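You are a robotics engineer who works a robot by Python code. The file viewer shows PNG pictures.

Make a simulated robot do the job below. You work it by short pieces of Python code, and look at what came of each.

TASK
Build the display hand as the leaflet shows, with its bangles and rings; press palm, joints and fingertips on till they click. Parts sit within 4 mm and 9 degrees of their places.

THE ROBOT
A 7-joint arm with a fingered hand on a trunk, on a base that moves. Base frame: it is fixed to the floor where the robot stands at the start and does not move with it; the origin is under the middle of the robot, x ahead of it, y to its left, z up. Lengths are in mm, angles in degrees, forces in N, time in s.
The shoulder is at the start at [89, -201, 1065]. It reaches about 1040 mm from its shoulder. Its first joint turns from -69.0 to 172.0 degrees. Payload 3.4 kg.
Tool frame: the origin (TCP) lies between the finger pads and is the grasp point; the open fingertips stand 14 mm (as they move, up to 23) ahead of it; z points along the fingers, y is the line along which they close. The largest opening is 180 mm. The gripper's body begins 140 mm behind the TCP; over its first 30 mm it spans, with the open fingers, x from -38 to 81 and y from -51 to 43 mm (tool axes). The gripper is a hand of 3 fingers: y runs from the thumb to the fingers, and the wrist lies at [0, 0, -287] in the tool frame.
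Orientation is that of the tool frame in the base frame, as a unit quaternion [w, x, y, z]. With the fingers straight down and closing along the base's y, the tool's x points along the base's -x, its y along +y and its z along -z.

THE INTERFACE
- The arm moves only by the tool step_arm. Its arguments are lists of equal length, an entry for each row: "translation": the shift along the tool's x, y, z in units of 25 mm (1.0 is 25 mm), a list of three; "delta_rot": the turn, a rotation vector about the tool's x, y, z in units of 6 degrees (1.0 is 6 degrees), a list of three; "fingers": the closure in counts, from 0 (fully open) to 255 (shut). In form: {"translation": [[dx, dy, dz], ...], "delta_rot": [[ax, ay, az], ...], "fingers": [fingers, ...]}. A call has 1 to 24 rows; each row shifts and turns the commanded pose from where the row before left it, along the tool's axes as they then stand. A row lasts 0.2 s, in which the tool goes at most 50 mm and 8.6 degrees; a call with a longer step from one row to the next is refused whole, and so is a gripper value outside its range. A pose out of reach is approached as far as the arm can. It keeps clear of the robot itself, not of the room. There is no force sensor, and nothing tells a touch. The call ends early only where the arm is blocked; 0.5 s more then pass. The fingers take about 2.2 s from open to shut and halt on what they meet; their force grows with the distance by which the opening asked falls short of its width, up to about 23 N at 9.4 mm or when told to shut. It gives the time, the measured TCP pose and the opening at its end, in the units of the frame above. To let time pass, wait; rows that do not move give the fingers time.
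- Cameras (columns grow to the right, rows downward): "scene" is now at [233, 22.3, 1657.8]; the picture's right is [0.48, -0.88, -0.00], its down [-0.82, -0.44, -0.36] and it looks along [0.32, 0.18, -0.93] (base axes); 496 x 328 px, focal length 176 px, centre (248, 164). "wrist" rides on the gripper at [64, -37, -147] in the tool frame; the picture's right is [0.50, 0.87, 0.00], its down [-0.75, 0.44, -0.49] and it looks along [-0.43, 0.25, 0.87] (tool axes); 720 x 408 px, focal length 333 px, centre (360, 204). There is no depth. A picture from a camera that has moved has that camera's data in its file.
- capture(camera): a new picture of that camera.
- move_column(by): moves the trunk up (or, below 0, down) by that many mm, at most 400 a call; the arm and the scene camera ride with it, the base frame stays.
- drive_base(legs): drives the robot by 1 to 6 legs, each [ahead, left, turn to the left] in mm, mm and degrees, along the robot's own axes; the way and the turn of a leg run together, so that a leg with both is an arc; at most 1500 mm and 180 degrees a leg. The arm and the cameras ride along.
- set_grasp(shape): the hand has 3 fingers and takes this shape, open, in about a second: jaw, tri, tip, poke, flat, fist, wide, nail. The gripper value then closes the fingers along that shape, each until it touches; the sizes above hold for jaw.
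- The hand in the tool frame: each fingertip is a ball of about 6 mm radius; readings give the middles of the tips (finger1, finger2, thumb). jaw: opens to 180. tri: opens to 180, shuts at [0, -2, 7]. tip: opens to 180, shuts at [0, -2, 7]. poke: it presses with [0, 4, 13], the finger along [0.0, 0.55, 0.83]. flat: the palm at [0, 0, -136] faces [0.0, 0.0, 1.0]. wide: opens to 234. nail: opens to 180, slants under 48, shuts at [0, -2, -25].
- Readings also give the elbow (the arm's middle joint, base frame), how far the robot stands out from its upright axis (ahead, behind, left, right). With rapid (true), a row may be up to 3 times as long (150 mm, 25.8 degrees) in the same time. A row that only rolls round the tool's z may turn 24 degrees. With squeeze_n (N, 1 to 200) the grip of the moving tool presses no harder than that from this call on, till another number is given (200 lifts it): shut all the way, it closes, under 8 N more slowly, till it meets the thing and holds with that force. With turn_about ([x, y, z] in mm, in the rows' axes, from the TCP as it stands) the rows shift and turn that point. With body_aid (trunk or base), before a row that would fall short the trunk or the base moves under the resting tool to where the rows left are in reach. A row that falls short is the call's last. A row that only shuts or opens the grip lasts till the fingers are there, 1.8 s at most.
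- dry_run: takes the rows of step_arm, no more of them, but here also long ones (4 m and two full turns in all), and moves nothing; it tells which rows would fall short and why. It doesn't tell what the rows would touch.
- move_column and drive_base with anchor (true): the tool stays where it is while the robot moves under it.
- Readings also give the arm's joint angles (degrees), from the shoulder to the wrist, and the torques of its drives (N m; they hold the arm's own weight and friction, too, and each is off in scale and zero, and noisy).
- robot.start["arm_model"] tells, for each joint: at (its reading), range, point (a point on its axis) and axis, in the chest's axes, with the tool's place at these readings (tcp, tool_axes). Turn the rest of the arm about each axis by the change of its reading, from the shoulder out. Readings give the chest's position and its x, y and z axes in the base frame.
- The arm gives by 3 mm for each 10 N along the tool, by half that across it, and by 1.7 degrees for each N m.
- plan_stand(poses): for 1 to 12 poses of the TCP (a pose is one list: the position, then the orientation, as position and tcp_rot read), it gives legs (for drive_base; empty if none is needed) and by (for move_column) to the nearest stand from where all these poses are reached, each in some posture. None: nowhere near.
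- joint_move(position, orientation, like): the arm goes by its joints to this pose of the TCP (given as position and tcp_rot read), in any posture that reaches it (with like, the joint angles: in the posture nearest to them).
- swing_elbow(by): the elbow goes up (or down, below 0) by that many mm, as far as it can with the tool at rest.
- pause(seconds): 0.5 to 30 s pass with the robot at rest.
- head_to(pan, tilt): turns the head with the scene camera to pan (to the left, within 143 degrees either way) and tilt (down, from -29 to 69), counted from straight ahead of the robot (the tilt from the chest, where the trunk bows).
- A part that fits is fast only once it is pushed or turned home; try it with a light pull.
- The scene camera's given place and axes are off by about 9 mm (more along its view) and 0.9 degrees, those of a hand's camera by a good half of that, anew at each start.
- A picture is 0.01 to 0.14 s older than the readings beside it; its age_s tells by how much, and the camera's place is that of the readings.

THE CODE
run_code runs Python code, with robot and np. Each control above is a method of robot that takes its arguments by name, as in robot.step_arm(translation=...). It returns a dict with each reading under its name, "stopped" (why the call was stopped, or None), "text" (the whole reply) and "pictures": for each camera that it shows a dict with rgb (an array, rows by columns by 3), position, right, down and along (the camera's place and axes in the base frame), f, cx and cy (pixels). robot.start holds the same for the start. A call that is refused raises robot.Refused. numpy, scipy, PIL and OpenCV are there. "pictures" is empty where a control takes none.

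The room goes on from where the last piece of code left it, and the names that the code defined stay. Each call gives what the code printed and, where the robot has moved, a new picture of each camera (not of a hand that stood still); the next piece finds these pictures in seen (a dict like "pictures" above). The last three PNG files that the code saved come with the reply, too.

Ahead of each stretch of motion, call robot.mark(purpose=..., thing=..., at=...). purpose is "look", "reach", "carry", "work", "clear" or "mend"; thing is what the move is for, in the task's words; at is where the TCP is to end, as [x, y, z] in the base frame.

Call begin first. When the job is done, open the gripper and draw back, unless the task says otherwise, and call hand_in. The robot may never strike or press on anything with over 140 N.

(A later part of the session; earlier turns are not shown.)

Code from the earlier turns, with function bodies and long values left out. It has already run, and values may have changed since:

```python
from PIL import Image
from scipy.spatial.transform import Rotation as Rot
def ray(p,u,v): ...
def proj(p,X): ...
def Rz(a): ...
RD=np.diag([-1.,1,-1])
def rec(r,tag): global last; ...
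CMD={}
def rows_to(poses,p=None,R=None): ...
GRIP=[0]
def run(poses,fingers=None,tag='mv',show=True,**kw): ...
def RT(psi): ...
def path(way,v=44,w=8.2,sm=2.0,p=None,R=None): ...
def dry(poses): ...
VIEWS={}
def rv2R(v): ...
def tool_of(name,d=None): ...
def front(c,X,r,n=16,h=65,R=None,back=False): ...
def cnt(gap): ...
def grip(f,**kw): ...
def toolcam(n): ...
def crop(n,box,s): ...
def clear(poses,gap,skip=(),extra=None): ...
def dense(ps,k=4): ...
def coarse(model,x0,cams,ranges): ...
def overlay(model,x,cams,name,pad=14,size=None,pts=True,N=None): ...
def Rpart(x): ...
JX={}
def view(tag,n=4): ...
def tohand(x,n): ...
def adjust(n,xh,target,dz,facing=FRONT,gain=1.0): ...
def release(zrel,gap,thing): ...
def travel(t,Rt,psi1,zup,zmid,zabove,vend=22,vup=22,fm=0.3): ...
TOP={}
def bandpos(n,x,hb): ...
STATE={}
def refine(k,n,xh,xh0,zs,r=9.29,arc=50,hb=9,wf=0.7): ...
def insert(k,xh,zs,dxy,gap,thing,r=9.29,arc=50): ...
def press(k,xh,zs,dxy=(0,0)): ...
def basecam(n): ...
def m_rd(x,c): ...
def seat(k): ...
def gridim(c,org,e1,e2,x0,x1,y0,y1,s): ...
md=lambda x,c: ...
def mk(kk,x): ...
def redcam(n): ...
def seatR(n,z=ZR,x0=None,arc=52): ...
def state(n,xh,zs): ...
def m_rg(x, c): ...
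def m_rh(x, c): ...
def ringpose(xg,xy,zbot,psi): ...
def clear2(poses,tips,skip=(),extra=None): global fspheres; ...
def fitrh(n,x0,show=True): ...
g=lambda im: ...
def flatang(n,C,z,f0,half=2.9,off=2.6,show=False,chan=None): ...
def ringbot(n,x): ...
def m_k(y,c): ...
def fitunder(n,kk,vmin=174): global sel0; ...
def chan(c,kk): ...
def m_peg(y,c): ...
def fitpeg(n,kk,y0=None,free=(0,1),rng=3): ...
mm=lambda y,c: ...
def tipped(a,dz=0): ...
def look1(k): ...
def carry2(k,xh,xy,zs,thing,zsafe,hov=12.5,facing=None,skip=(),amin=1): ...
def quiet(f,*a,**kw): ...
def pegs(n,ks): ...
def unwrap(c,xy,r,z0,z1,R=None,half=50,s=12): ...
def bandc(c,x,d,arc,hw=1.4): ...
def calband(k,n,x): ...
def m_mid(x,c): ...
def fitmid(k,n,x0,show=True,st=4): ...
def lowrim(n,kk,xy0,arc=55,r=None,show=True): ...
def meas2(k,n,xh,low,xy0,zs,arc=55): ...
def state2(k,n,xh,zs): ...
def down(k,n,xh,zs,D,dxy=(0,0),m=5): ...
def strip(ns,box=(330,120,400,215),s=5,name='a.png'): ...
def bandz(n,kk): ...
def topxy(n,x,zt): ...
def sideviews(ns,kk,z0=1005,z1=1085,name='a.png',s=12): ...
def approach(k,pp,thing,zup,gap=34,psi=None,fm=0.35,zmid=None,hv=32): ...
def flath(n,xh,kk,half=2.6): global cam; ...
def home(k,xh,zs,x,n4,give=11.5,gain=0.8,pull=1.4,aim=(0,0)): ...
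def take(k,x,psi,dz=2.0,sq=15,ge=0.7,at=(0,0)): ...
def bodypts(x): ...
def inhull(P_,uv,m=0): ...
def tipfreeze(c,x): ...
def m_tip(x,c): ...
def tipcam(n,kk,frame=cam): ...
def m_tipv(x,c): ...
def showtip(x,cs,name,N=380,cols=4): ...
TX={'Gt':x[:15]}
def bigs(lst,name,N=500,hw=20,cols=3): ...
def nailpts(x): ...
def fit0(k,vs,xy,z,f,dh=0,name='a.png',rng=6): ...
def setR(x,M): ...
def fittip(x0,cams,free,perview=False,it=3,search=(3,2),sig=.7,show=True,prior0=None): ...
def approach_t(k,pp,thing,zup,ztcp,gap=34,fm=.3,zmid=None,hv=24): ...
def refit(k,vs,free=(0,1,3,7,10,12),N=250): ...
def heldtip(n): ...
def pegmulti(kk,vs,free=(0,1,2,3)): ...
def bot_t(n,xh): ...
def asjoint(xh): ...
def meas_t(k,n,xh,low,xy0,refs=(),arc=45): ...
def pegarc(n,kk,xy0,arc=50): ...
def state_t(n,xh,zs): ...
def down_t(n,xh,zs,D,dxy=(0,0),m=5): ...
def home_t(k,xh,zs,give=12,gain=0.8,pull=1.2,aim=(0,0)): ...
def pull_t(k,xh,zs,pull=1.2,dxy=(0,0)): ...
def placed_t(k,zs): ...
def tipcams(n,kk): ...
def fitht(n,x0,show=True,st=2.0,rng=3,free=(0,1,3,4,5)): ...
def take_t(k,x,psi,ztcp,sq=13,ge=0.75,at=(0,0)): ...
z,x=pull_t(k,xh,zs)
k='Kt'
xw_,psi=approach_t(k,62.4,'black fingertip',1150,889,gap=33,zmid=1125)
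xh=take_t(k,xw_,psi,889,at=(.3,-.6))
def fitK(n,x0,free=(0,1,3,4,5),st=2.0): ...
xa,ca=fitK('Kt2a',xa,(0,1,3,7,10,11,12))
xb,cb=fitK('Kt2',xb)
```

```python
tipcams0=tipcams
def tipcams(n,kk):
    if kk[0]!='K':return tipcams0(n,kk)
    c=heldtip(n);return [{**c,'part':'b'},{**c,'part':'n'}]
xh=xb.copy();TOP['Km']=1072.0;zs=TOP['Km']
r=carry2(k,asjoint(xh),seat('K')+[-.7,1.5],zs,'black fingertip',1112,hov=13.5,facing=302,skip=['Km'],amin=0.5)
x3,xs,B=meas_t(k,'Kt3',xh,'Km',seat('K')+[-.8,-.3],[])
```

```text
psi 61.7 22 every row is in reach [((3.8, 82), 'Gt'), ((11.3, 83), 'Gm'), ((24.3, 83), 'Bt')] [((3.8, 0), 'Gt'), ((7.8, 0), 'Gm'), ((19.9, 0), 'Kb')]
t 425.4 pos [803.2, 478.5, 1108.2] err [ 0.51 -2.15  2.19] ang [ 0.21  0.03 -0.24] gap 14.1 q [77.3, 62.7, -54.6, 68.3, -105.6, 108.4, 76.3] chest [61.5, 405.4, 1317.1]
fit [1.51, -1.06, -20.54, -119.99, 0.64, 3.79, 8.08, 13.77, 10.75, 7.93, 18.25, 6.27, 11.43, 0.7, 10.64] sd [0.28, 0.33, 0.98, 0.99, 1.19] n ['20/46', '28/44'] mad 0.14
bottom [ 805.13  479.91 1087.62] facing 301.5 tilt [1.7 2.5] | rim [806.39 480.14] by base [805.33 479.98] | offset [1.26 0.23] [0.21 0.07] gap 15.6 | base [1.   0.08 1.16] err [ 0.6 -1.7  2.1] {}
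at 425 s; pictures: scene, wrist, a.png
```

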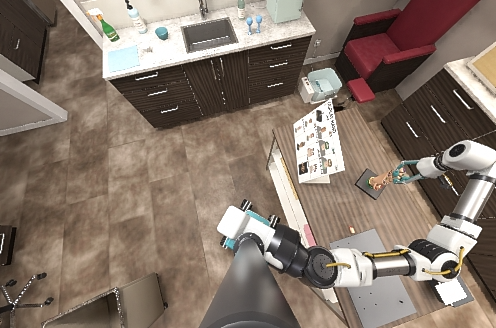

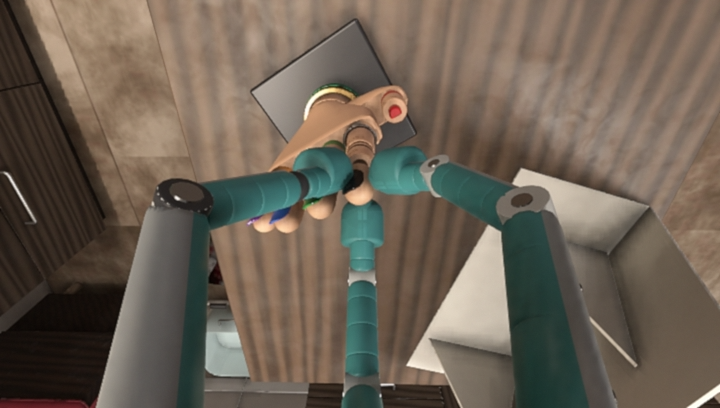

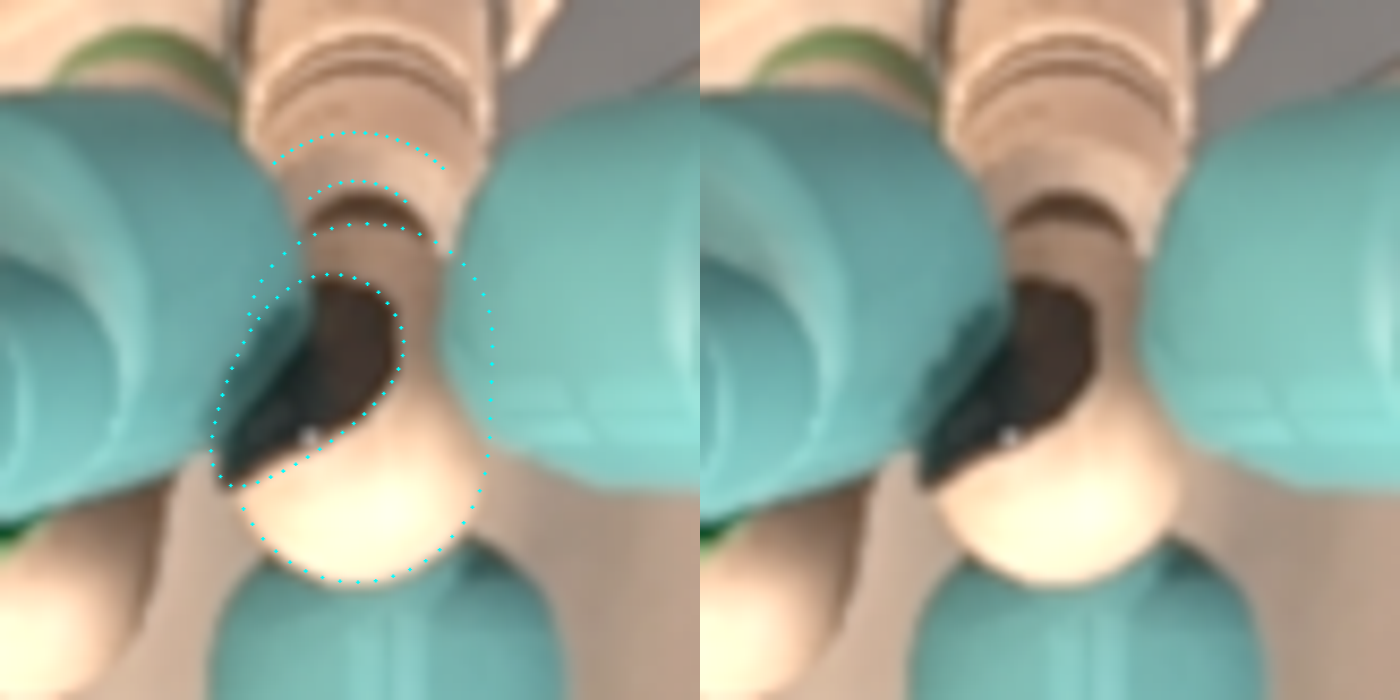

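```python
xp=pegarc('Kt3','Km',xs[:2]+[0,.8]);print(xp,'offset',xp[:2]-B[:2],'seat',seat('K'))
x3b,cb=fitK('Kt3',x3);print(bot_t('Kt3',x3b))
p_,R_=tool_of('Kt3');L_=lambda X:RD@R_.T@(X-p_)
mm_=lambda y,c_:m_tip(x3b,c_)+[front(c_,L_(xp[:3]),JX['Km'][6]-.25,18,45),front(c_,L_(xp[:3]),4.72,10,45)]
a1=overlay(mm_,x3b,[{**cb,'rgb':g(cb['rgb'])}],None,N=600,pad=14)
Image.fromarray(a1).save('a.png');strip(['Kt2','Kt3'],(335,150,390,215),s=10,name='b.png')
```

```text
[ 805.64  480.77 1072.  ] offset [0.52 0.86] seat [805.14 480.2 ]
fit [1.53, -1.07, -20.54, -119.94, 0.59, 3.72, 8.08, 13.77, 10.75, 7.93, 18.25, 6.27, 11.43, 0.7, 10.64] sd [0.21, 0.27, 0.95, 0.82, 0.92] n ['51/90'] mad 0.11
(array([ 805.15,  479.92, 1087.62]), np.float64(301.565561780017), array([1.64, 2.48]))
at 425 s; pictures: a.png, b.png
```

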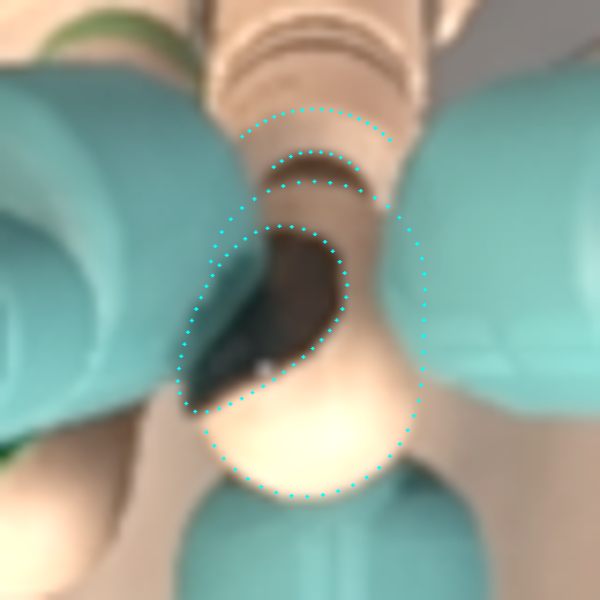

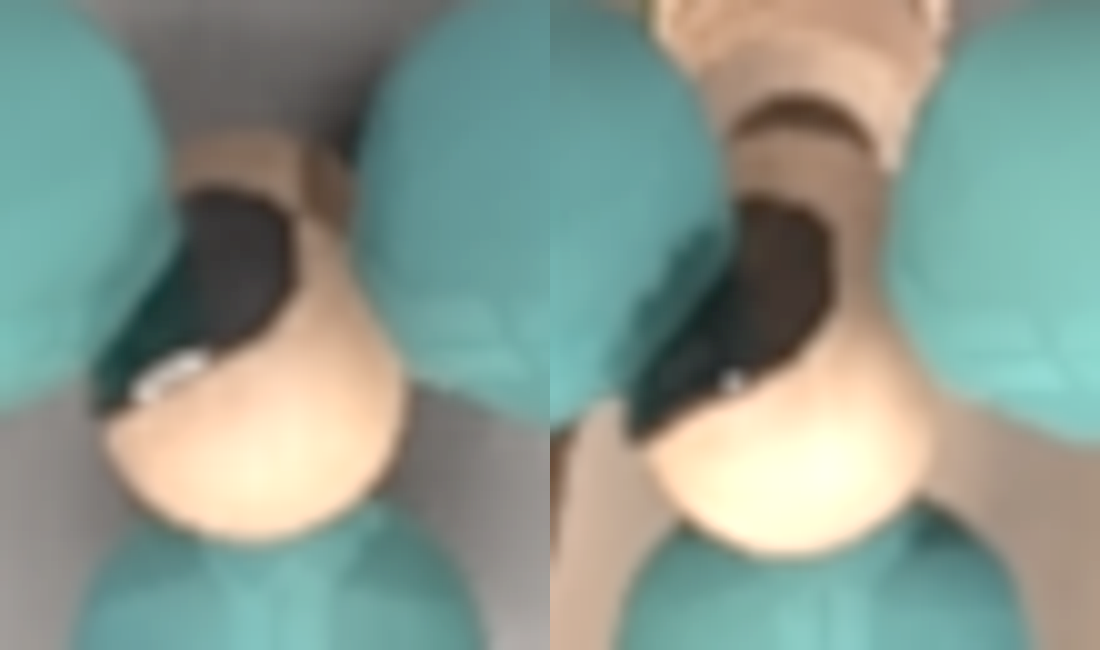

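```python
def godown(n0,n,xh,target,dz,facing,zs,thing,tf=1.0):
    y=xh.copy();y[4:6]*=tf
    pn,Rn=adjust(n0,asjoint(y),target,dz,facing=facing);print(pn-CMD['p'])
    robot.mark(purpose='work',thing=thing,at=[float(pn[0]),float(pn[1]),float(pn[2]-6)])
    p0=CMD['p'].copy();R0=CMD['R'].copy();ps=[]
    for a in np.linspace(0,1,6)[1:]:
        b=min(1,2*a);Rr=R0@Rot.from_rotvec(Rot.from_matrix(R0.T@Rn).as_rotvec()*b).as_matrix()
        ps.append((np.r_[p0[:2]+(pn-p0)[:2]*b,p0[2]+(pn[2]-p0[2])*a],Rr))
    d=dry(ps+[(pn-[0,0,15],Rn)]);assert d.startswith('every'),d
    run(ps,show=False);view(n,n=12);return state_t(n,xh,zs)
xh=x3b.copy()
x=godown('Kt3','Kt4',xh,xp[:2],-12,302.4,zs,'black fingertip',tf=.75);z4=STATE['zt'];strip(['Kt3','Kt4'])
```

```text
[  0.14   0.2  -12.08]
Kt4 tool z 1097.32 give 3.39 (read 3.8) err [-0.4 -2.1] | in hand dxy [ 0.23 -0.07] slip 0.35 | facing 303.7 tilt [0.3 0.3] | gap 5.13 | off [-0.65  0.69] if seated [-0.53  3.53] tq [14.83, 6.82, 8.01]
at 427 s; pictures: scene, wrist, a.png
```

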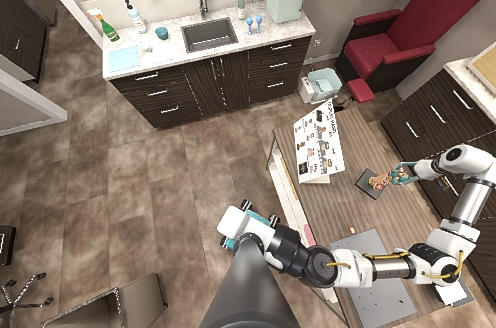

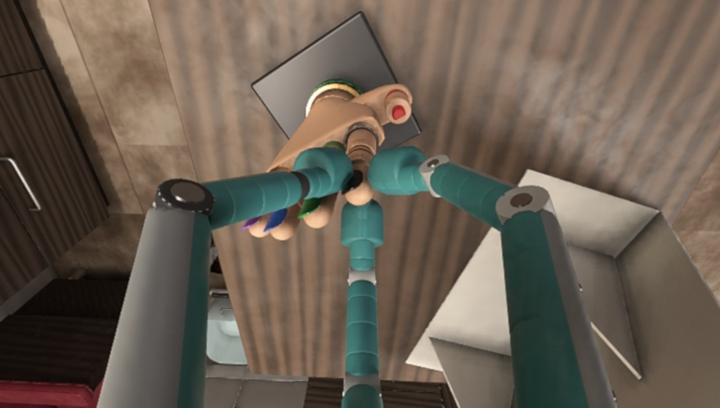

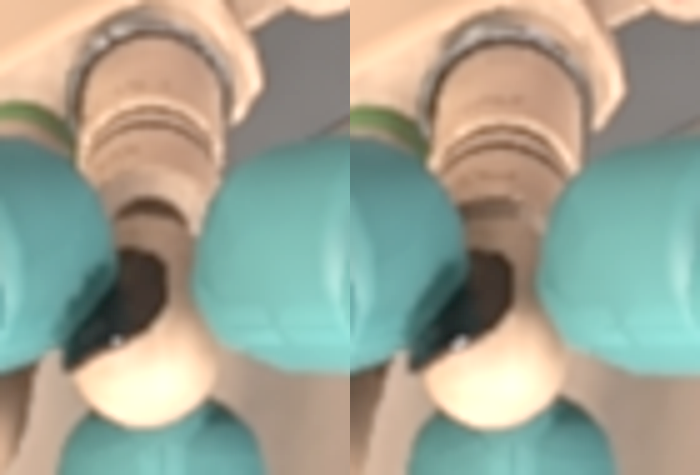

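```python
x=home_t(k,xh,zs,give=11.5,gain=0.4);print('travel',z4-STATE['zt']);strip(['Kt3','Kt4','Kt5'])
```

```text
Kt5 tool z 1090.19 give 10.90 (read 10.9) err [-0.7 -1.3] | in hand dxy [ 1.36 -0.28] slip 2.01 | facing 302.8 tilt [3.2 0.6] | gap -0.34 | off [-0.4   0.68] if seated [-0.41  0.47] tq [7.85, 6.04, 2.28]
travel 7.137848777497766
at 429 s; pictures: scene, wrist, a.png
```

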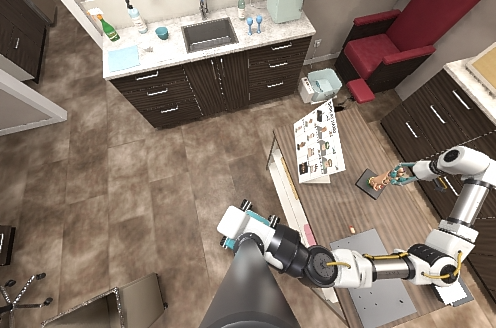

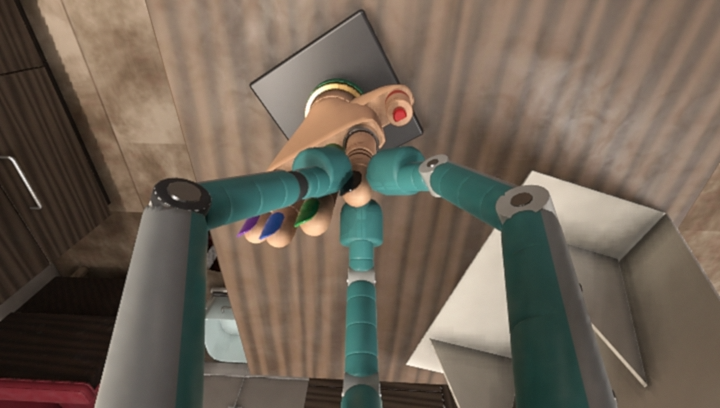

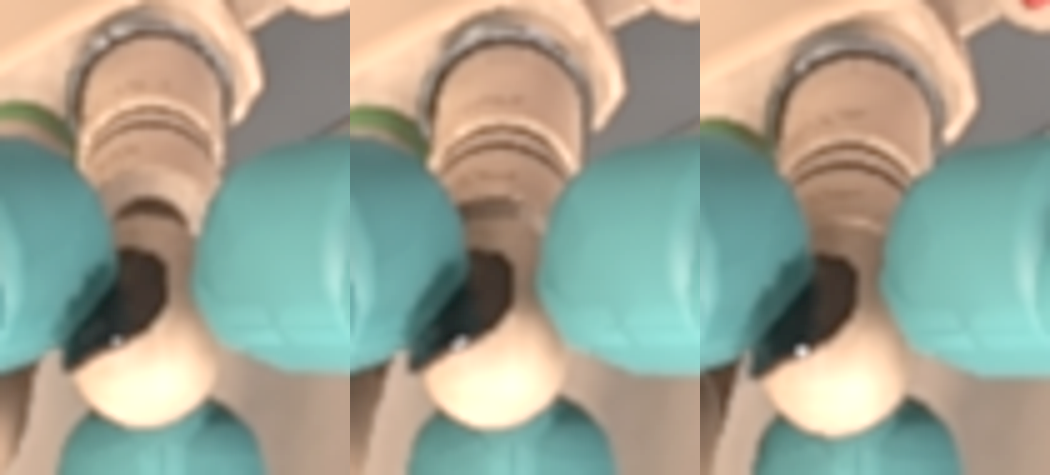

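```python
z,x=pull_t(k,xh,zs);sideviews(['Kt3','Kt4','Kt5','Kt6'],'K',1005,1105,s=10)
```

```text
Kt6 tool z 1092.24 give -0.87 (read -0.7) err [ 0.9 -2. ] | in hand dxy [ 0.22 -0.09] slip 0.31 | facing 303.8 tilt [ 1.3 -0.5] | gap 0.01 | off [0.34 0.24] if seated [0.34 0.23] tq [19.34, 8.91, 11.49]
neutral 1091.66
at 430 s; pictures: scene, wrist, a.png
```

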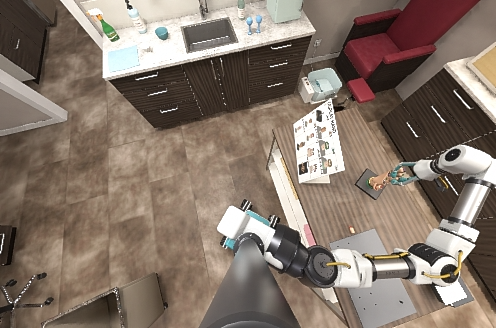

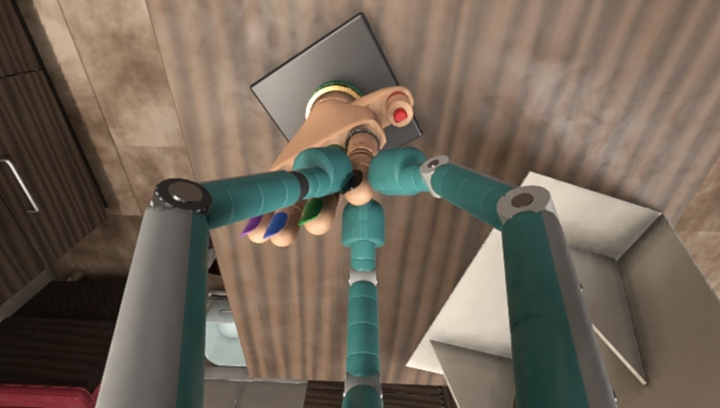

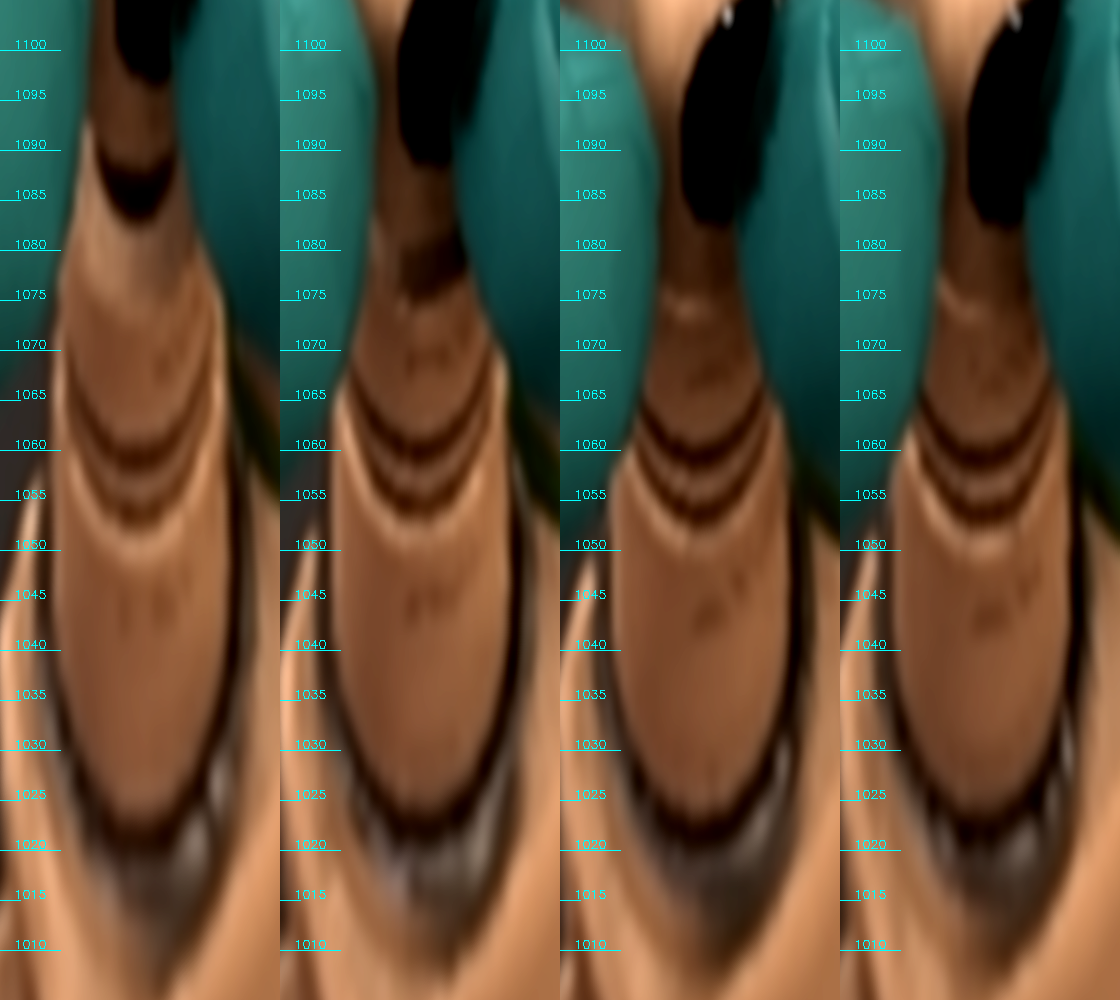

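```python
print(last['fingertips']); print(TX['Rt'])
c=toolcam('Kt6');print({a:np.round(c[a],3) for a in('position','right','down','along')})
Image.fromarray(np.hstack([g(crop('Kt6',(80,130,400,408),3)),g(crop('Kt6',(330,130,650,408),3))])).save('a.png')
print(robot.start['arm_model'])
```

```text
[[8.3, 4.8, 5.5], [-10.3, 5.6, 6.8], [0.6, -13.1, 6.4]]
[609.35 271.85 870.46  71.4  -88.18  -1.     9.17  18.3    9.44   9.31  26.51   6.54   6.97   0.7   10.64]
{'position': array([-66.69, -39.12, 150.54]), 'right': array([-0.5 ,  0.86, -0.01]), 'down': array([0.75, 0.44, 0.49]), 'along': array([ 0.43,  0.24, -0.87])}
{'at': [7.56, 147.02, 33.59, 102.3, -30.66, 91.86, 124.81], 'range': [[-66.0, 170.0], [-23.0, 147.0], [-147.0, 147.0], [2.0, 144.0], [-164.0, 164.0], [-115.0, 115.0], [-172.0, 172.0]], 'point': [[16.4, -121.9, 0.5], [16.4, -196.8, 0.8], [3.3, -259.3, 97.0], [-2.1, -390.1, 334.6], [89.7, -339.1, 388.7], [244.2, -147.0, 433.1], [257.2, -147.4, 379.6]], 'axis': [[-0.0009, -1.0, 0.0038], [-0.9909, 0.0004, -0.1346], [-0.1134, -0.541, 0.8333], [-0.6086, 0.7008, 0.3721], [0.7914, 0.5695, 0.2219], [-0.5523, 0.8219, -0.1395], [0.236, -0.0064, -0.9717]], 'slides': [False, False, False, False, False, False, False], 'tcp': [312.0, -148.9, 154.0], 'tool_axes': [[-0.9718, 0.0015, -0.236], [0.003, 1.0, -0.0059], [0.236, -0.0064, -0.9717]]}
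at 430 s; pictures: a.png
```

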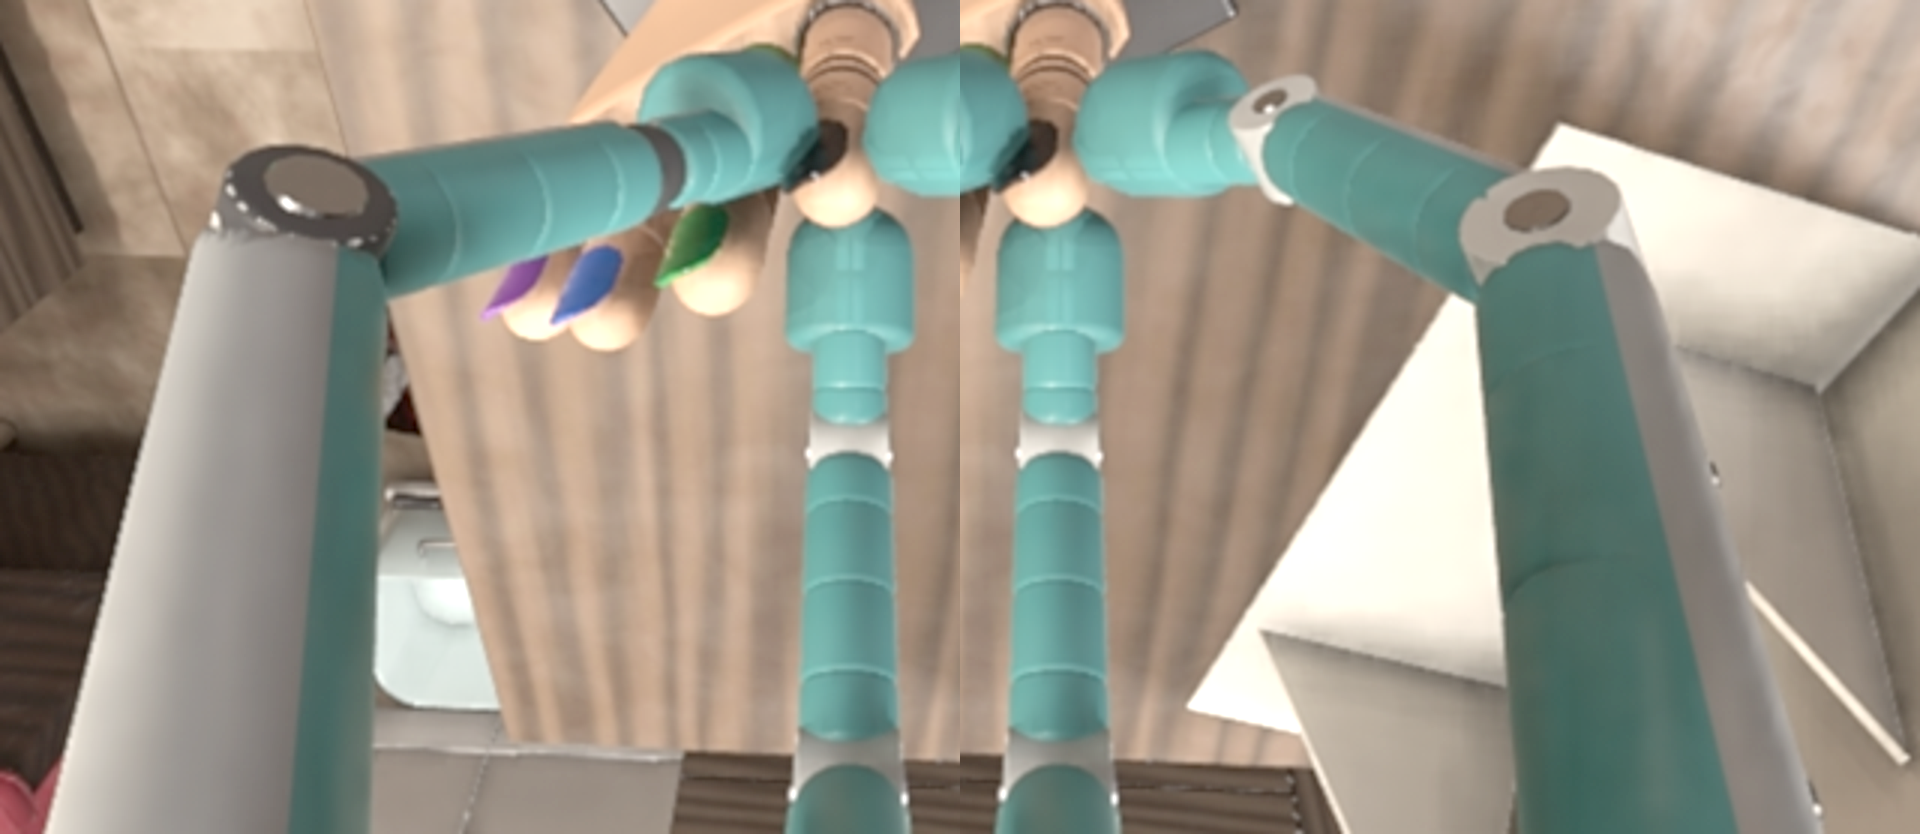

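```python
from scipy.optimize import least_squares
c=toolcam('Kt6')
def fp(az,rho,z,w):
    e=Rz(az)@[1,0,0];t=Rz(az)@[0,1,0];return rho*e+w*t+[0,0,z]
# hand frame: fingers at az 30 (far), 150 (right in picture), 270 (left)
def res(x):
    o=[proj(c,fp(270,x[0],x[1],-x[2]))-np.array([185,192.7]),proj(c,fp(150,x[0],x[1],x[2]))-np.array([522.3,199.3]),proj(c,fp(30,x[0],x[1],-x[3]))-np.array([344.3,395.7]),proj(c,fp(30,x[0],x[1],x[3]))-np.array([381.7,395.7])];return np.concatenate(o)
s=least_squares(res,[60,80,8,8]);print(s.x,s.fun.round(1))
def res(x):
    o=[proj(c,fp(150,x[0],x[1],x[2]))-np.array([433.3,163.3]),proj(c,fp(30,x[0],x[1],-x[2]))-np.array([349.3,282.3]),proj(c,fp(30,x[0],x[1],x[2]))-np.array([376.3,282.3])];return np.concatenate(o)
s=least_squares(res,[30,28,7]);print(s.x,s.fun.round(1))
for px in[(362,199),(342.3,220),(384.5,220),(342.3,244),(384.5,244),(362,240)]:
    o,d=ray(c,*px);print(px,[ (o+d*(z-o[2])/d[2]).round(1) for z in(-10,0,10)])
print(last['elbow'],last['joint angles'],last['chest'] if 'chest' in last else [k_ for k_ in last])
```

```text
[57.18 70.36  7.18  7.62] [11.2  2.5 11.2 -2.3 -0.5 -0.3 -0.5  0. ]
[37.66 24.57  7.29] [ 1.8  1.4 -1.  -0.9  1.2 -0.7]
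(362, 199) [array([  8.7,   4.2, -10. ]), array([4. , 1.5, 0. ]), array([-0.7, -1.2, 10. ])]
(342.3, 220) [array([ 26. ,   1.4, -10. ]), array([20.3, -1.1,  0. ]), array([14.5, -3.7, 10. ])]
(384.5, 220) [array([ 13.9,  22.1, -10. ]), array([ 8.9, 18.3,  0. ]), array([ 3.9, 14.4, 10. ])]
(342.3, 244) [array([ 40.8,   9.4, -10. ]), array([34.1,  6.4,  0. ]), array([27.4,  3.4, 10. ])]
(384.5, 244) [array([ 28.1,  31. , -10. ]), array([22.2, 26.6,  0. ]), array([16.3, 22.2, 10. ])]
(362, 240) [array([ 32.4,  18. , -10. ]), array([26.2, 14.5,  0. ]), array([20. , 10.9, 10. ])]
[589.3, 190.1, 1283.1] [74.6, 64.4, -54.0, 70.6, -104.4, 105.0, 76.3] ['stopped', 'text', 't', 'position', 'tcp_rot', 'finger_gap', 'shape', 'fingertips', 'joint angles', 'joint torques', 'elbow', "joints allow a turn about the tool's z of", 'trunk travel left (down, up)', 'robot x, y, heading', 'stands out', 'chest position', 'chest axes', 'head pan, tilt', 'pictures']
at 430 s; pictures: none, as the robot has not moved
```

```python
def lean(A,a):return rv2R(Rz(A)@[0,a,0])
xR=TX['Rt'].copy();xR[10]=22;xR[12]=11.5;M=Rpart(xR);print(M.round(2))
axz=np.degrees(np.arctan2(M[1,2],M[0,2]));R1=lean(axz,4)@RT(axz+90);P1=xR[:3]+M[:,2]*21.8;P1[2]=871.7;P1=P1-R1@[0,0,7];print(P1)
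def dryfull(poses):
    T,D=rows_to(poses);return robot.dry_run(translation=T,delta_rot=D,fingers=[GRIP[0]]*len(T))['text']
p0=CMD['p'];base=[(np.r_[p0[:2],1145],CMD['R']),((p0+P1)/2*[1,1,0]+[0,0,1100],RT(120)),(P1+[0,0,60],R1),(P1,R1),(P1+[0,0,25],R1)]
for A in(290,270,250,230,210):
  for xy in[(650,228)]:
    R2=lean(A,75)@RT(A-90);Rm=lean(A,35)@RT(A-90);P2=np.r_[xy,896.]
    ps=base+[(P2+[0,0,25],Rm),(P2+[0,0,10],R2),(P2,R2),(P2+[0,0,40],Rm),(P2+[0,0,30],RT(A-79)),(P2-[0,0,8],RT(A-79)),(P2+[0,0,60],RT(A-79)),(np.r_[720,380,1080],RT((A-79+62)/2)),(np.r_[seat('R'),1050],RT(62.4)),(np.r_[seat('R'),1010],RT(62.4))]
    print(A,dryfull(ps)[:600])
```

```text
[[ 0.33 -0.94 -0.01]
 [ 0.03 -0.    1.  ]
 [-0.94 -0.33  0.03]]
[609.09 294.13 878.68]
290 every row is in reach
fingertips at the last pose, as now bent (base frame): [[772.0, 458.0, 1005.0], [780.0, 474.0, 1004.0], [792.0, 456.0, 1005.0]]
270 every row is in reach
fingertips at the last pose, as now bent (base frame): [[772.0, 458.0, 1005.0], [779.0, 474.0, 1004.0], [792.0, 456.0, 1005.0]]
250 every row is in reach
fingertips at the last pose, as now bent (base frame): [[772.0, 458.0, 1005.0], [780.0, 474.0, 1004.0], [792.0, 456.0, 1005.0]]
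230 would fall short: row 7, 8, 9 (row 7: joint 2, 3 at its end (1 is at the shoulder); short by 4.0 mm and 9.0 degrees; another posture of the arm reaches the last pose; with body_aid the robot looks for a place from which the rows are in reach)
fingertips at the last pose, as now bent (base frame): [[772.0, 458.0, 1005.0], [779.0, 474.0, 1004.0], [792.0, 456.0, 1005.0]]
210 every row is in reach
fingertips at the last pose, as now bent (base frame): [[772.0, 458.0, 1005.0], [780.0, 474.0, 1004.0], [792.0, 456.0, 1005.0]]
at 430 s; pictures: scene, wrist
```

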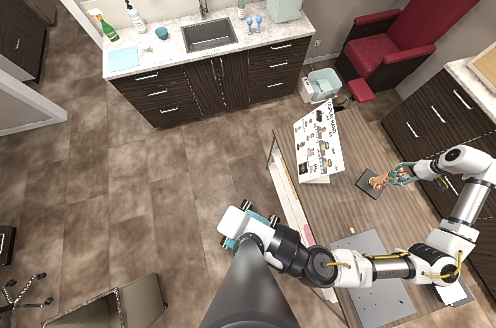

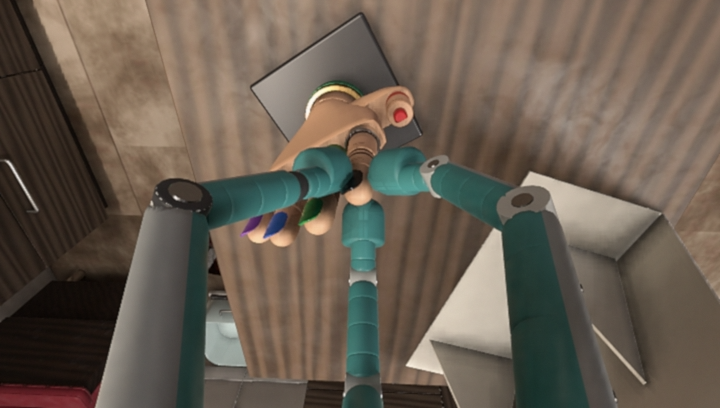

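```python
release(z+.3,33,'black fingertip');placed_t('Kt',1072.0);print(last['finger_gap'],last['position'],clear([(CMD['p'],CMD['R'])],33))
k='Rt';TX['Rt']=xR.copy();gap=35
ps=travel(P1+[0,0,22],R1,axz+90,1138,1105,P1[2]+75,fm=.35,vup=18)
cl=clear(dense(ps)[2:],gap);d=dry(ps+[(P1,R1)]);print(len(ps),cl,d);assert d.startswith('every') and cl[0][0][0]>1
robot.mark(purpose='reach',thing='red thumb fingertip',at=[float(a) for a in P1])
r=run(ps,[GRIP[0]]*4+[cnt(gap)]*(len(ps)-4));view('Rt1',n=12)
c=tipcam('Rt1',k);x=coarse(m_tip,xR,[tipfreeze(c,xR)],{0:np.arange(-4,4.1,.8),1:np.arange(-4,4.1,.8)});print(x[:6]);showtip(x,[tipfreeze(c,x)],'a.png',N=700)
```

```text
33.2 [803.9, 480.0, 1093.0] [((6.0, 0), 'Gt'), ((7.3, 0), 'Kt'), ((9.9, 0), 'Gm')]
22 [((6.5, 0), 'Gt'), ((8.2, 0), 'Kt'), ((10.4, 85), 'Rt')] every row is in reach
t 436.2 pos [607.6, 293.0, 901.8] err [-1.49 -1.13  1.12] ang [-0.01 -0.1  -0.3 ] gap 35.3 q [47.1, 98.2, -70.8, 112.9, -96.6, 69.4, -26.0] chest [60.9, 403.4, 1317.4]
[608.55 271.85 870.46  71.4  -88.18  -1.  ]
at 436 s; pictures: scene, wrist, a.png
```

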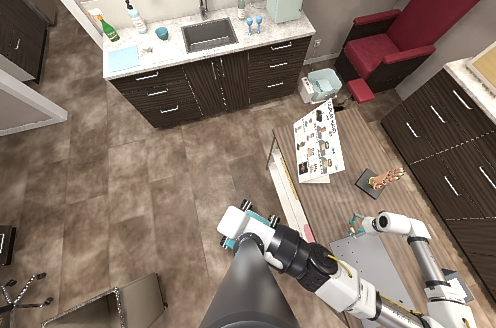

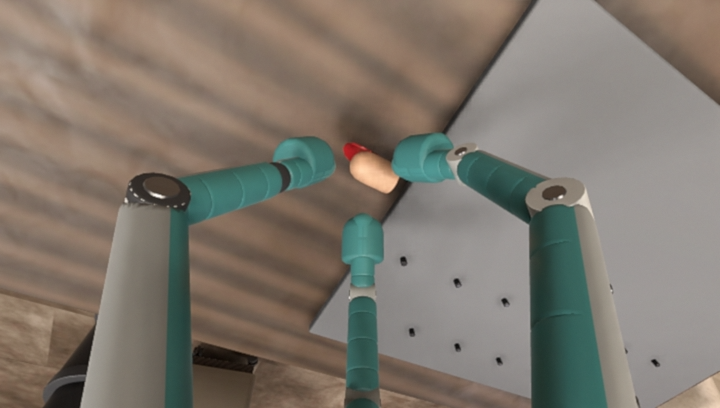

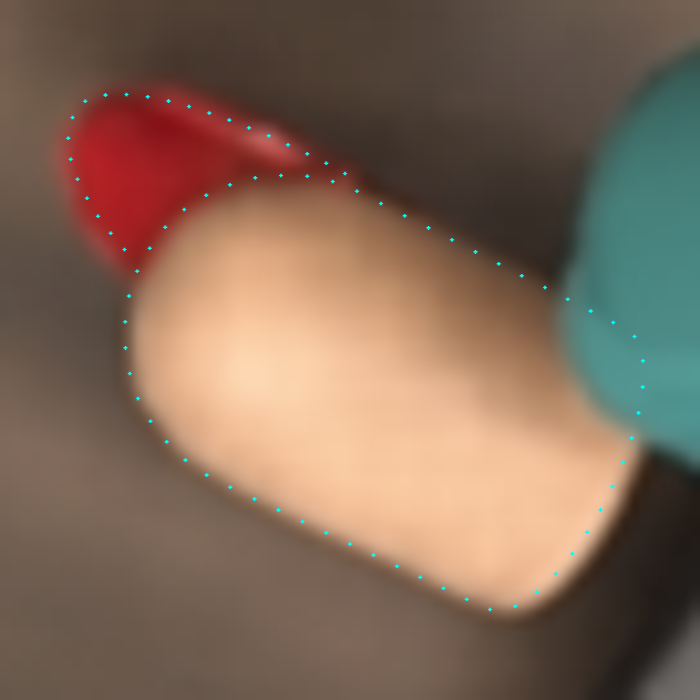

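```python
x0=x.copy()
pr=lambda y:np.r_[np.repeat((y[4:6]-x0[4:6])*.1,4),(y[6:15]-x0[6:15])*.3]
xw,cs=fittip(x0,[c],[0,1,3,5,6,7,9,10,11,12],search=(2,1.5),prior0=pr);showtip(xw,cs,'a.png',N=700);M=Rpart(xw);print(M.round(3),'apex',xw[:3]+M[:,2]*(xw[7]+xw[8]),'err',tool_of('Rt1')[0]-CMD['p'],last['fingertips'])
print([n for n in VIEWS])
```

```text
fit [608.74, 271.11, 870.46, 71.71, -88.18, -1.81, 9.18, 18.54, 9.44, 9.39, 25.29, 6.95, 8.6, 0.7, 10.64] sd [0.15, 0.11, 3.68, 0.94, 0.06, 0.15, 0.49, 0.67, 0.4, 0.72] n ['71/81'] mad 0.08
[[ 0.33 -0.94 -0.02]
 [ 0.04 -0.01  1.  ]
 [-0.94 -0.33  0.03]] apex [608.17 299.07 871.34] err [-1.6  -1.16  1.78] [[21.3, 12.3, 6.9], [-20.2, 12.4, 7.0], [0.2, -23.9, 7.8]]
['start', 'y400', 'y750', 'col250', 'leaf1', 'leaf2', 'mid1', 'stand', 'w1', 'w2', 'w3', 'w4', 'w5', 'w6', 'w7', 'w8', 'bg1', 'bg2', 'bg3', 'bg4', 'bg5', 'bg6', 'bo1', 'bo2', 'bo3', 'bo4', 'bo5', 'bo6', 'bo7', 'bo8', 'pa1', 'pa2', 'pa3', 'pa4', 'pa5', 'pa6', 'pa7', 'pa8', 'pa9', 'pa10', 'pa11', 'pa12', 'Pb1', 'Pb2', 'Pb3', 'Pb4', 'Pb5', 'Pb6', 'Pb7', 'Pb8', 'Bb1', 'Bb2', 'Bb3', 'Bb4', 'Bb5', 'Bb6', 'Bb7', 'Gb1', 'Gb2', 'Gb3', 'Gb3b', 'Gb4', 'Gb5', 'Gb6', 'Gb7', 'Kb1', 'Kb2', 'Kb3', 'Kb3b', 'Kb4', 'Kb5', 'Kb6', 'Kb7', 'Rb1', 'Rb2', 'Rb3', 'Rb3x', 'Rb3b', 'Rb4', 'Rb5', 'Rb6', 'Rb7', 'sr1', 'sr2a', 'sr2', 'sr2b', 'sr3', 'sr4', 'sr5', 'sr6', 'sr7', 'gr1', 'gr2a', 'gr2', 'gr2b', 'gr3', 'gr4', 'gr5', 'gr6', 'gr7', 'gr8', 'Bm1', 'Bm2', 'Bm3', 'Bm3b', 'Bm4', 'Bm5', 'Bm6', 'Bm6b', 'Bm7', 'Bm8', 'Bm9', 'Bm10', 'Bm11', 'Bm12_0', 'Bm12_1', 'Bm12_2', 'Bm12_3', 'Bm12_4', 'Bm12_5', 'Bm12_6', 'Bm13', 'Bm14_0', 'Bm14_1', 'Bm14_2', 'Bm14_3', 'Bm15', 'Bm16', 'Bm17', 'Pm1', 'Pm2', 'Pm3', 'Pm4', 'Pm5', 'Pm6', 'Gm1', 'Gm2', 'Gm3', 'Gm3b', 'Gm4', 'Gm5', 'Gm5b', 'Gm5c', 'Gm6_0', 'Gm6_1', 'Gm6_2',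 'Gm6_3', 'Gm7', 'Gm8', 'Km1', 'Km2', 'Km3', 'Km4', 'Km5', 'Km6', 'Bt1', 'Bt2a', 'Bt2', 'Bt3', 'Bt3b', 'Bt4', 'Bt5', 'Bt6', 'Bt7', 'Pt1', 'Pt2a', 'Pt2', 'Pt3', 'Pt4', 'Pt5', 'Pt6', 'Pt7', 'Gt1', 'Gt2a', 'Gt2', 'Gt3', 'Gt4', 'Gt5', 'Gt6', 'Kt1', 'Kt2a', 'Kt2', 'Kt3', 'Kt4', 'Kt5', 'Kt6', 'Rt1']
at 436 s; pictures: a.png
```

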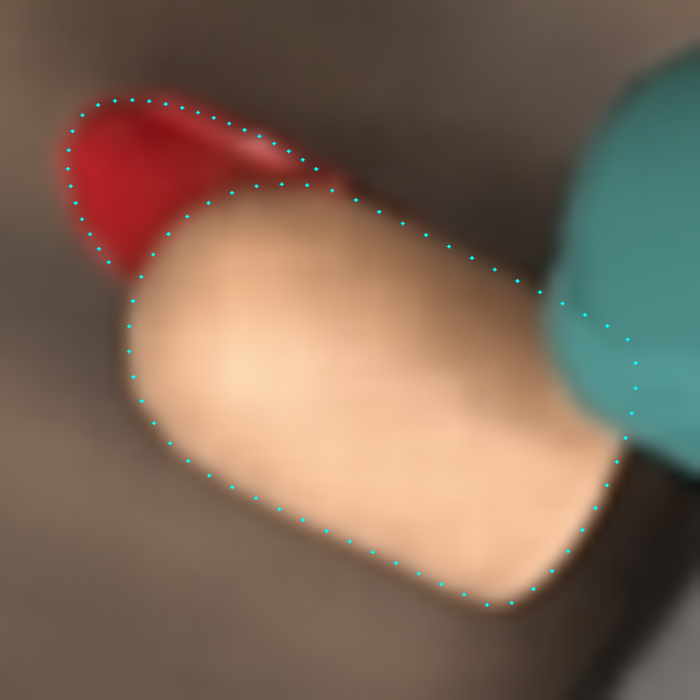

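```python
apex=xw[:3]+M[:,2]*(xw[7]+xw[8]);tb=apex-5.8*M[:,2];tb[2]=871.9;tt=tb-R1@[0,0,7];err=np.array([-1.55,-1.15,1.35]);tc=tt-.75*err;print(tt,tc)
r=run(path([(tc,R1)],v=9));view('Rt2a',n=12);p_,R_=tool_of('Rt2a');print('tool',p_,'tips',[(p_+R_@np.array(t)).round(1) for t in last['fingertips']],last['fingertips'])
c=tipcam('Rt2a',k);x=coarse(m_tip,xw,[tipfreeze(c,xw)],{0:np.arange(-2,2.1,.5),1:np.arange(-2,2.1,.5)});x2,cs=fittip(x,[c],[0,1]);showtip(x2,cs,'a.png',N=700)
```

```text
[608.28 293.76 878.88] [609.44 294.62 877.87]
t 437.5 pos [608.1, 291.9, 878.1] err [-1.34 -2.72  0.23] ang [ 0.1 -0.1 -0.3] gap 35.3 q [45.5, 96.6, -72.2, 111.4, -98.1, 66.7, -25.6] chest [60.9, 403.5, 1317.4]
tool [607.81 292.41 878.91] tips [array([629.2, 279.8, 872.9]), array([587.7, 279.4, 872.7]), array([607.9, 315.7, 869.5])] [[21.3, 12.3, 6.9], [-20.2, 12.4, 7.0], [0.2, -23.9, 7.8]]
fit [608.18, 271.25, 870.46, 71.71, -88.18, -1.81, 9.18, 18.54, 9.44, 9.39, 25.29, 6.95, 8.6, 0.7, 10.64] sd [0.05, 0.06] n ['79/83'] mad 0.18
at 438 s; pictures: scene, wrist, a.png
```

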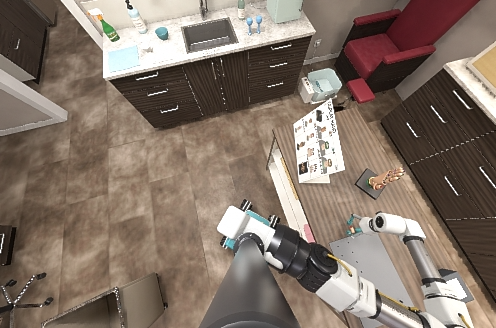

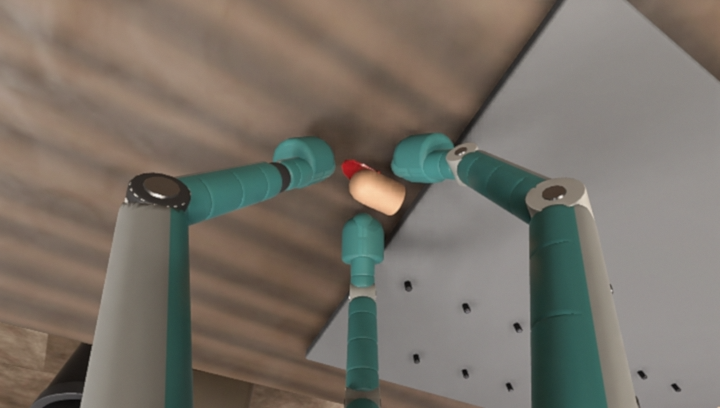

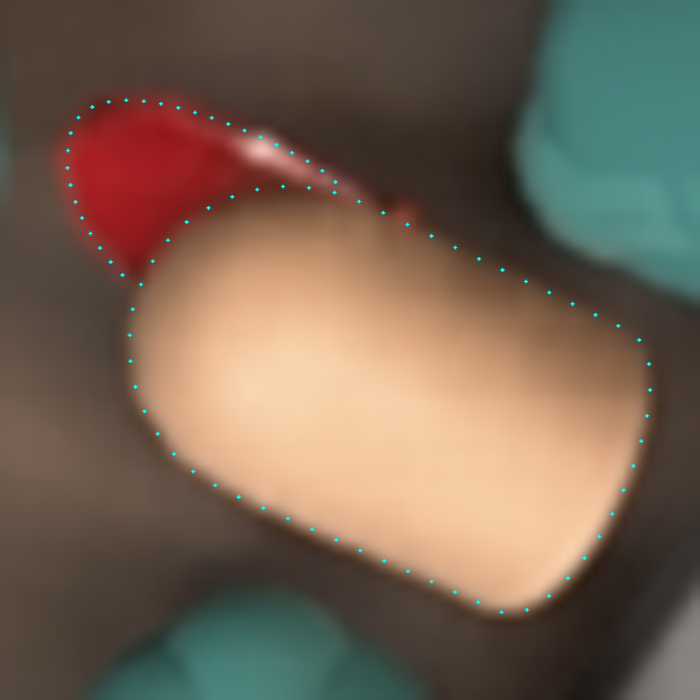

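```python
run([(CMD['p']+[0,1.6,0],R1)],[cnt(31)],show=False);r=grip(255,squeeze_n=9);view('Rt2',n=12);p_,R_=tool_of('Rt2');print('tool',p_,'tips',[(p_+R_@np.array(t)).round(1) for t in last['fingertips']])
xh0=tohand(x2,'Rt2');print(xh0[:6].round(2))
def fitR(n,x0,free=(0,1,2,3,4,5),w=(.3,.3,.6,.08,.08,.08),rng=2,frame=toolcam):
    c=tipcam(n,'Rt',frame);x=coarse(m_tip,x0,[tipfreeze(c,x0)],{0:np.arange(-rng,rng+.1,.5),1:np.arange(-rng,rng+.1,.5)})
    x,cs=fittip(x,[c],free,search=(2,1.5),prior0=lambda y:np.repeat((y[:6]-x0[:6])*np.array(w)*.5,2));return x,cs
xh,cs=fitR('Rt2',xh0);showtip(xh,cs,'a.png',N=700);print(bot_t('Rt2',xh),(R_@RD@Rpart(xh)).round(3))
```

```text
t 439.9 pos [609.5, 294.0, 879.1] err [ 0.06 -2.22  1.23] ang [-0.01 -0.1  -0.3 ] gap 13.7 q [45.6, 96.4, -72.1, 111.3, -98.2, 66.9, -25.5] chest [60.8, 403.6, 1317.4]
tips [[12.0, 6.0, 7.3], [-12.6, 6.1, 6.6], [0.4, -7.5, 6.1]]
tool [609.54 294.26 879.46] tips [array([621.6, 287.9, 872.6]), array([597. , 287.6, 873.3]), array([609.9, 301.3, 872.9])]
[   1.53   22.32  -10.57 -108.62   84.2     1.17]
fit [0.62, 22.23, -10.34, -102.31, 78.79, -3.57, 9.18, 18.54, 9.44, 9.39, 25.29, 6.95, 8.6, 0.7, 10.64] sd [0.37, 0.52, 0.76, 3.88, 3.38, 2.1] n ['33/83'] mad 0.09
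(array([609.09, 271.37, 870.69]), np.float64(32.99511175459415), array([ 2.16, 56.81])) [[ 0.18 -0.98  0.04]
 [ 0.12  0.06  0.99]
 [-0.98 -0.17  0.12]]
at 440 s; pictures: scene, wrist, a.png
```

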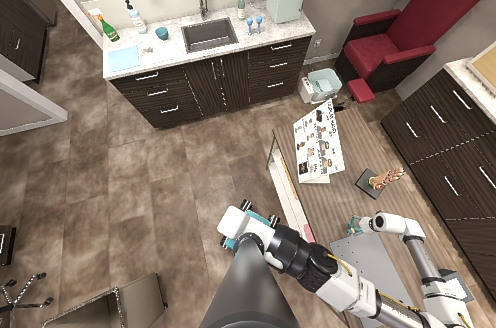

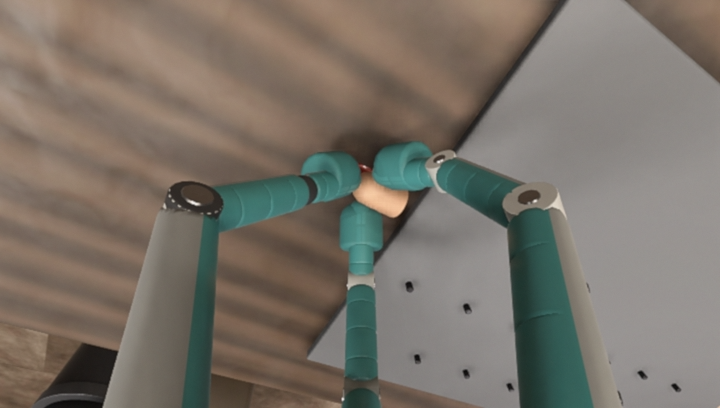

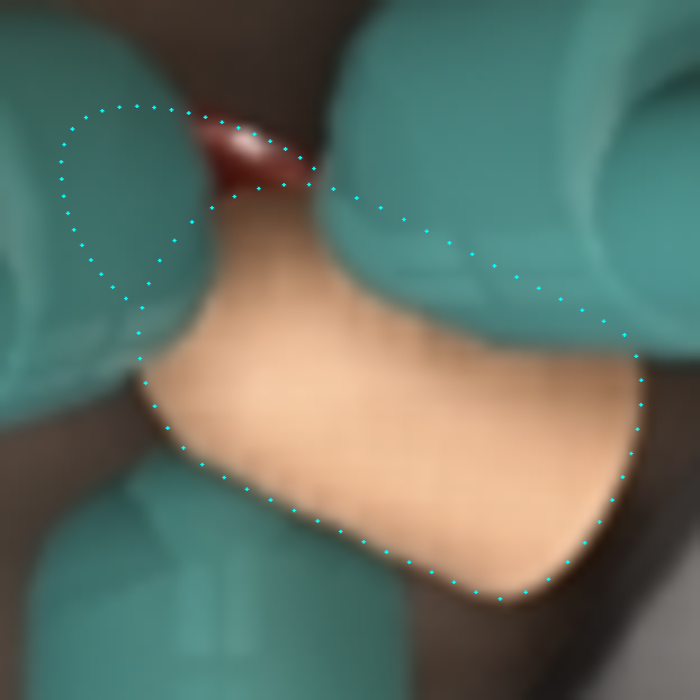

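```python
robot.mark(purpose='carry',thing='red thumb fingertip (stand it up on the mat)',at=[650.,226.,897.])
p=CMD['p'].copy();r=run([(p+[0,0,3],R1),(p+[0,0,8],R1),(p+[0,0,14],R1)]);view('Rt2b',n=12);print(last['fingertips'])
xh2,cs=fitR('Rt2b',xh);showtip(xh2,cs,'a.png',N=700);p_,R_=tool_of('Rt2b');print(bot_t('Rt2b',xh2)[0],(R_@RD@Rpart(xh2)).round(3));strip(['Rt2a','Rt2','Rt2b'],(330,145,420,230),s=6,name='b.png')
```

```text
t 441.1 pos [610.5, 293.8, 891.3] err [ 1.06 -2.42 -0.57] ang [ 0.22 -0.22 -0.3 ] gap 13.2 q [46.1, 97.4, -71.0, 112.1, -97.3, 68.3, -25.8] chest [60.9, 403.5, 1317.4]
[[12.0, 6.0, 7.3], [-13.3, 7.2, 7.0], [0.4, -7.5, 6.1]]
fit [0.44, 22.66, -10.96, -97.84, 79.59, -1.96, 9.18, 18.54, 9.44, 9.39, 25.29, 6.95, 8.6, 0.7, 10.64] sd [0.43, 0.48, 0.8, 3.49, 3.17, 2.58] n ['32/83'] mad 0.06
[609.24 270.2  882.72] [[ 0.12 -0.99  0.02]
 [ 0.11  0.03  0.99]
 [-0.99 -0.12  0.11]]
at 441 s; pictures: scene, wrist, a.png, b.png
```

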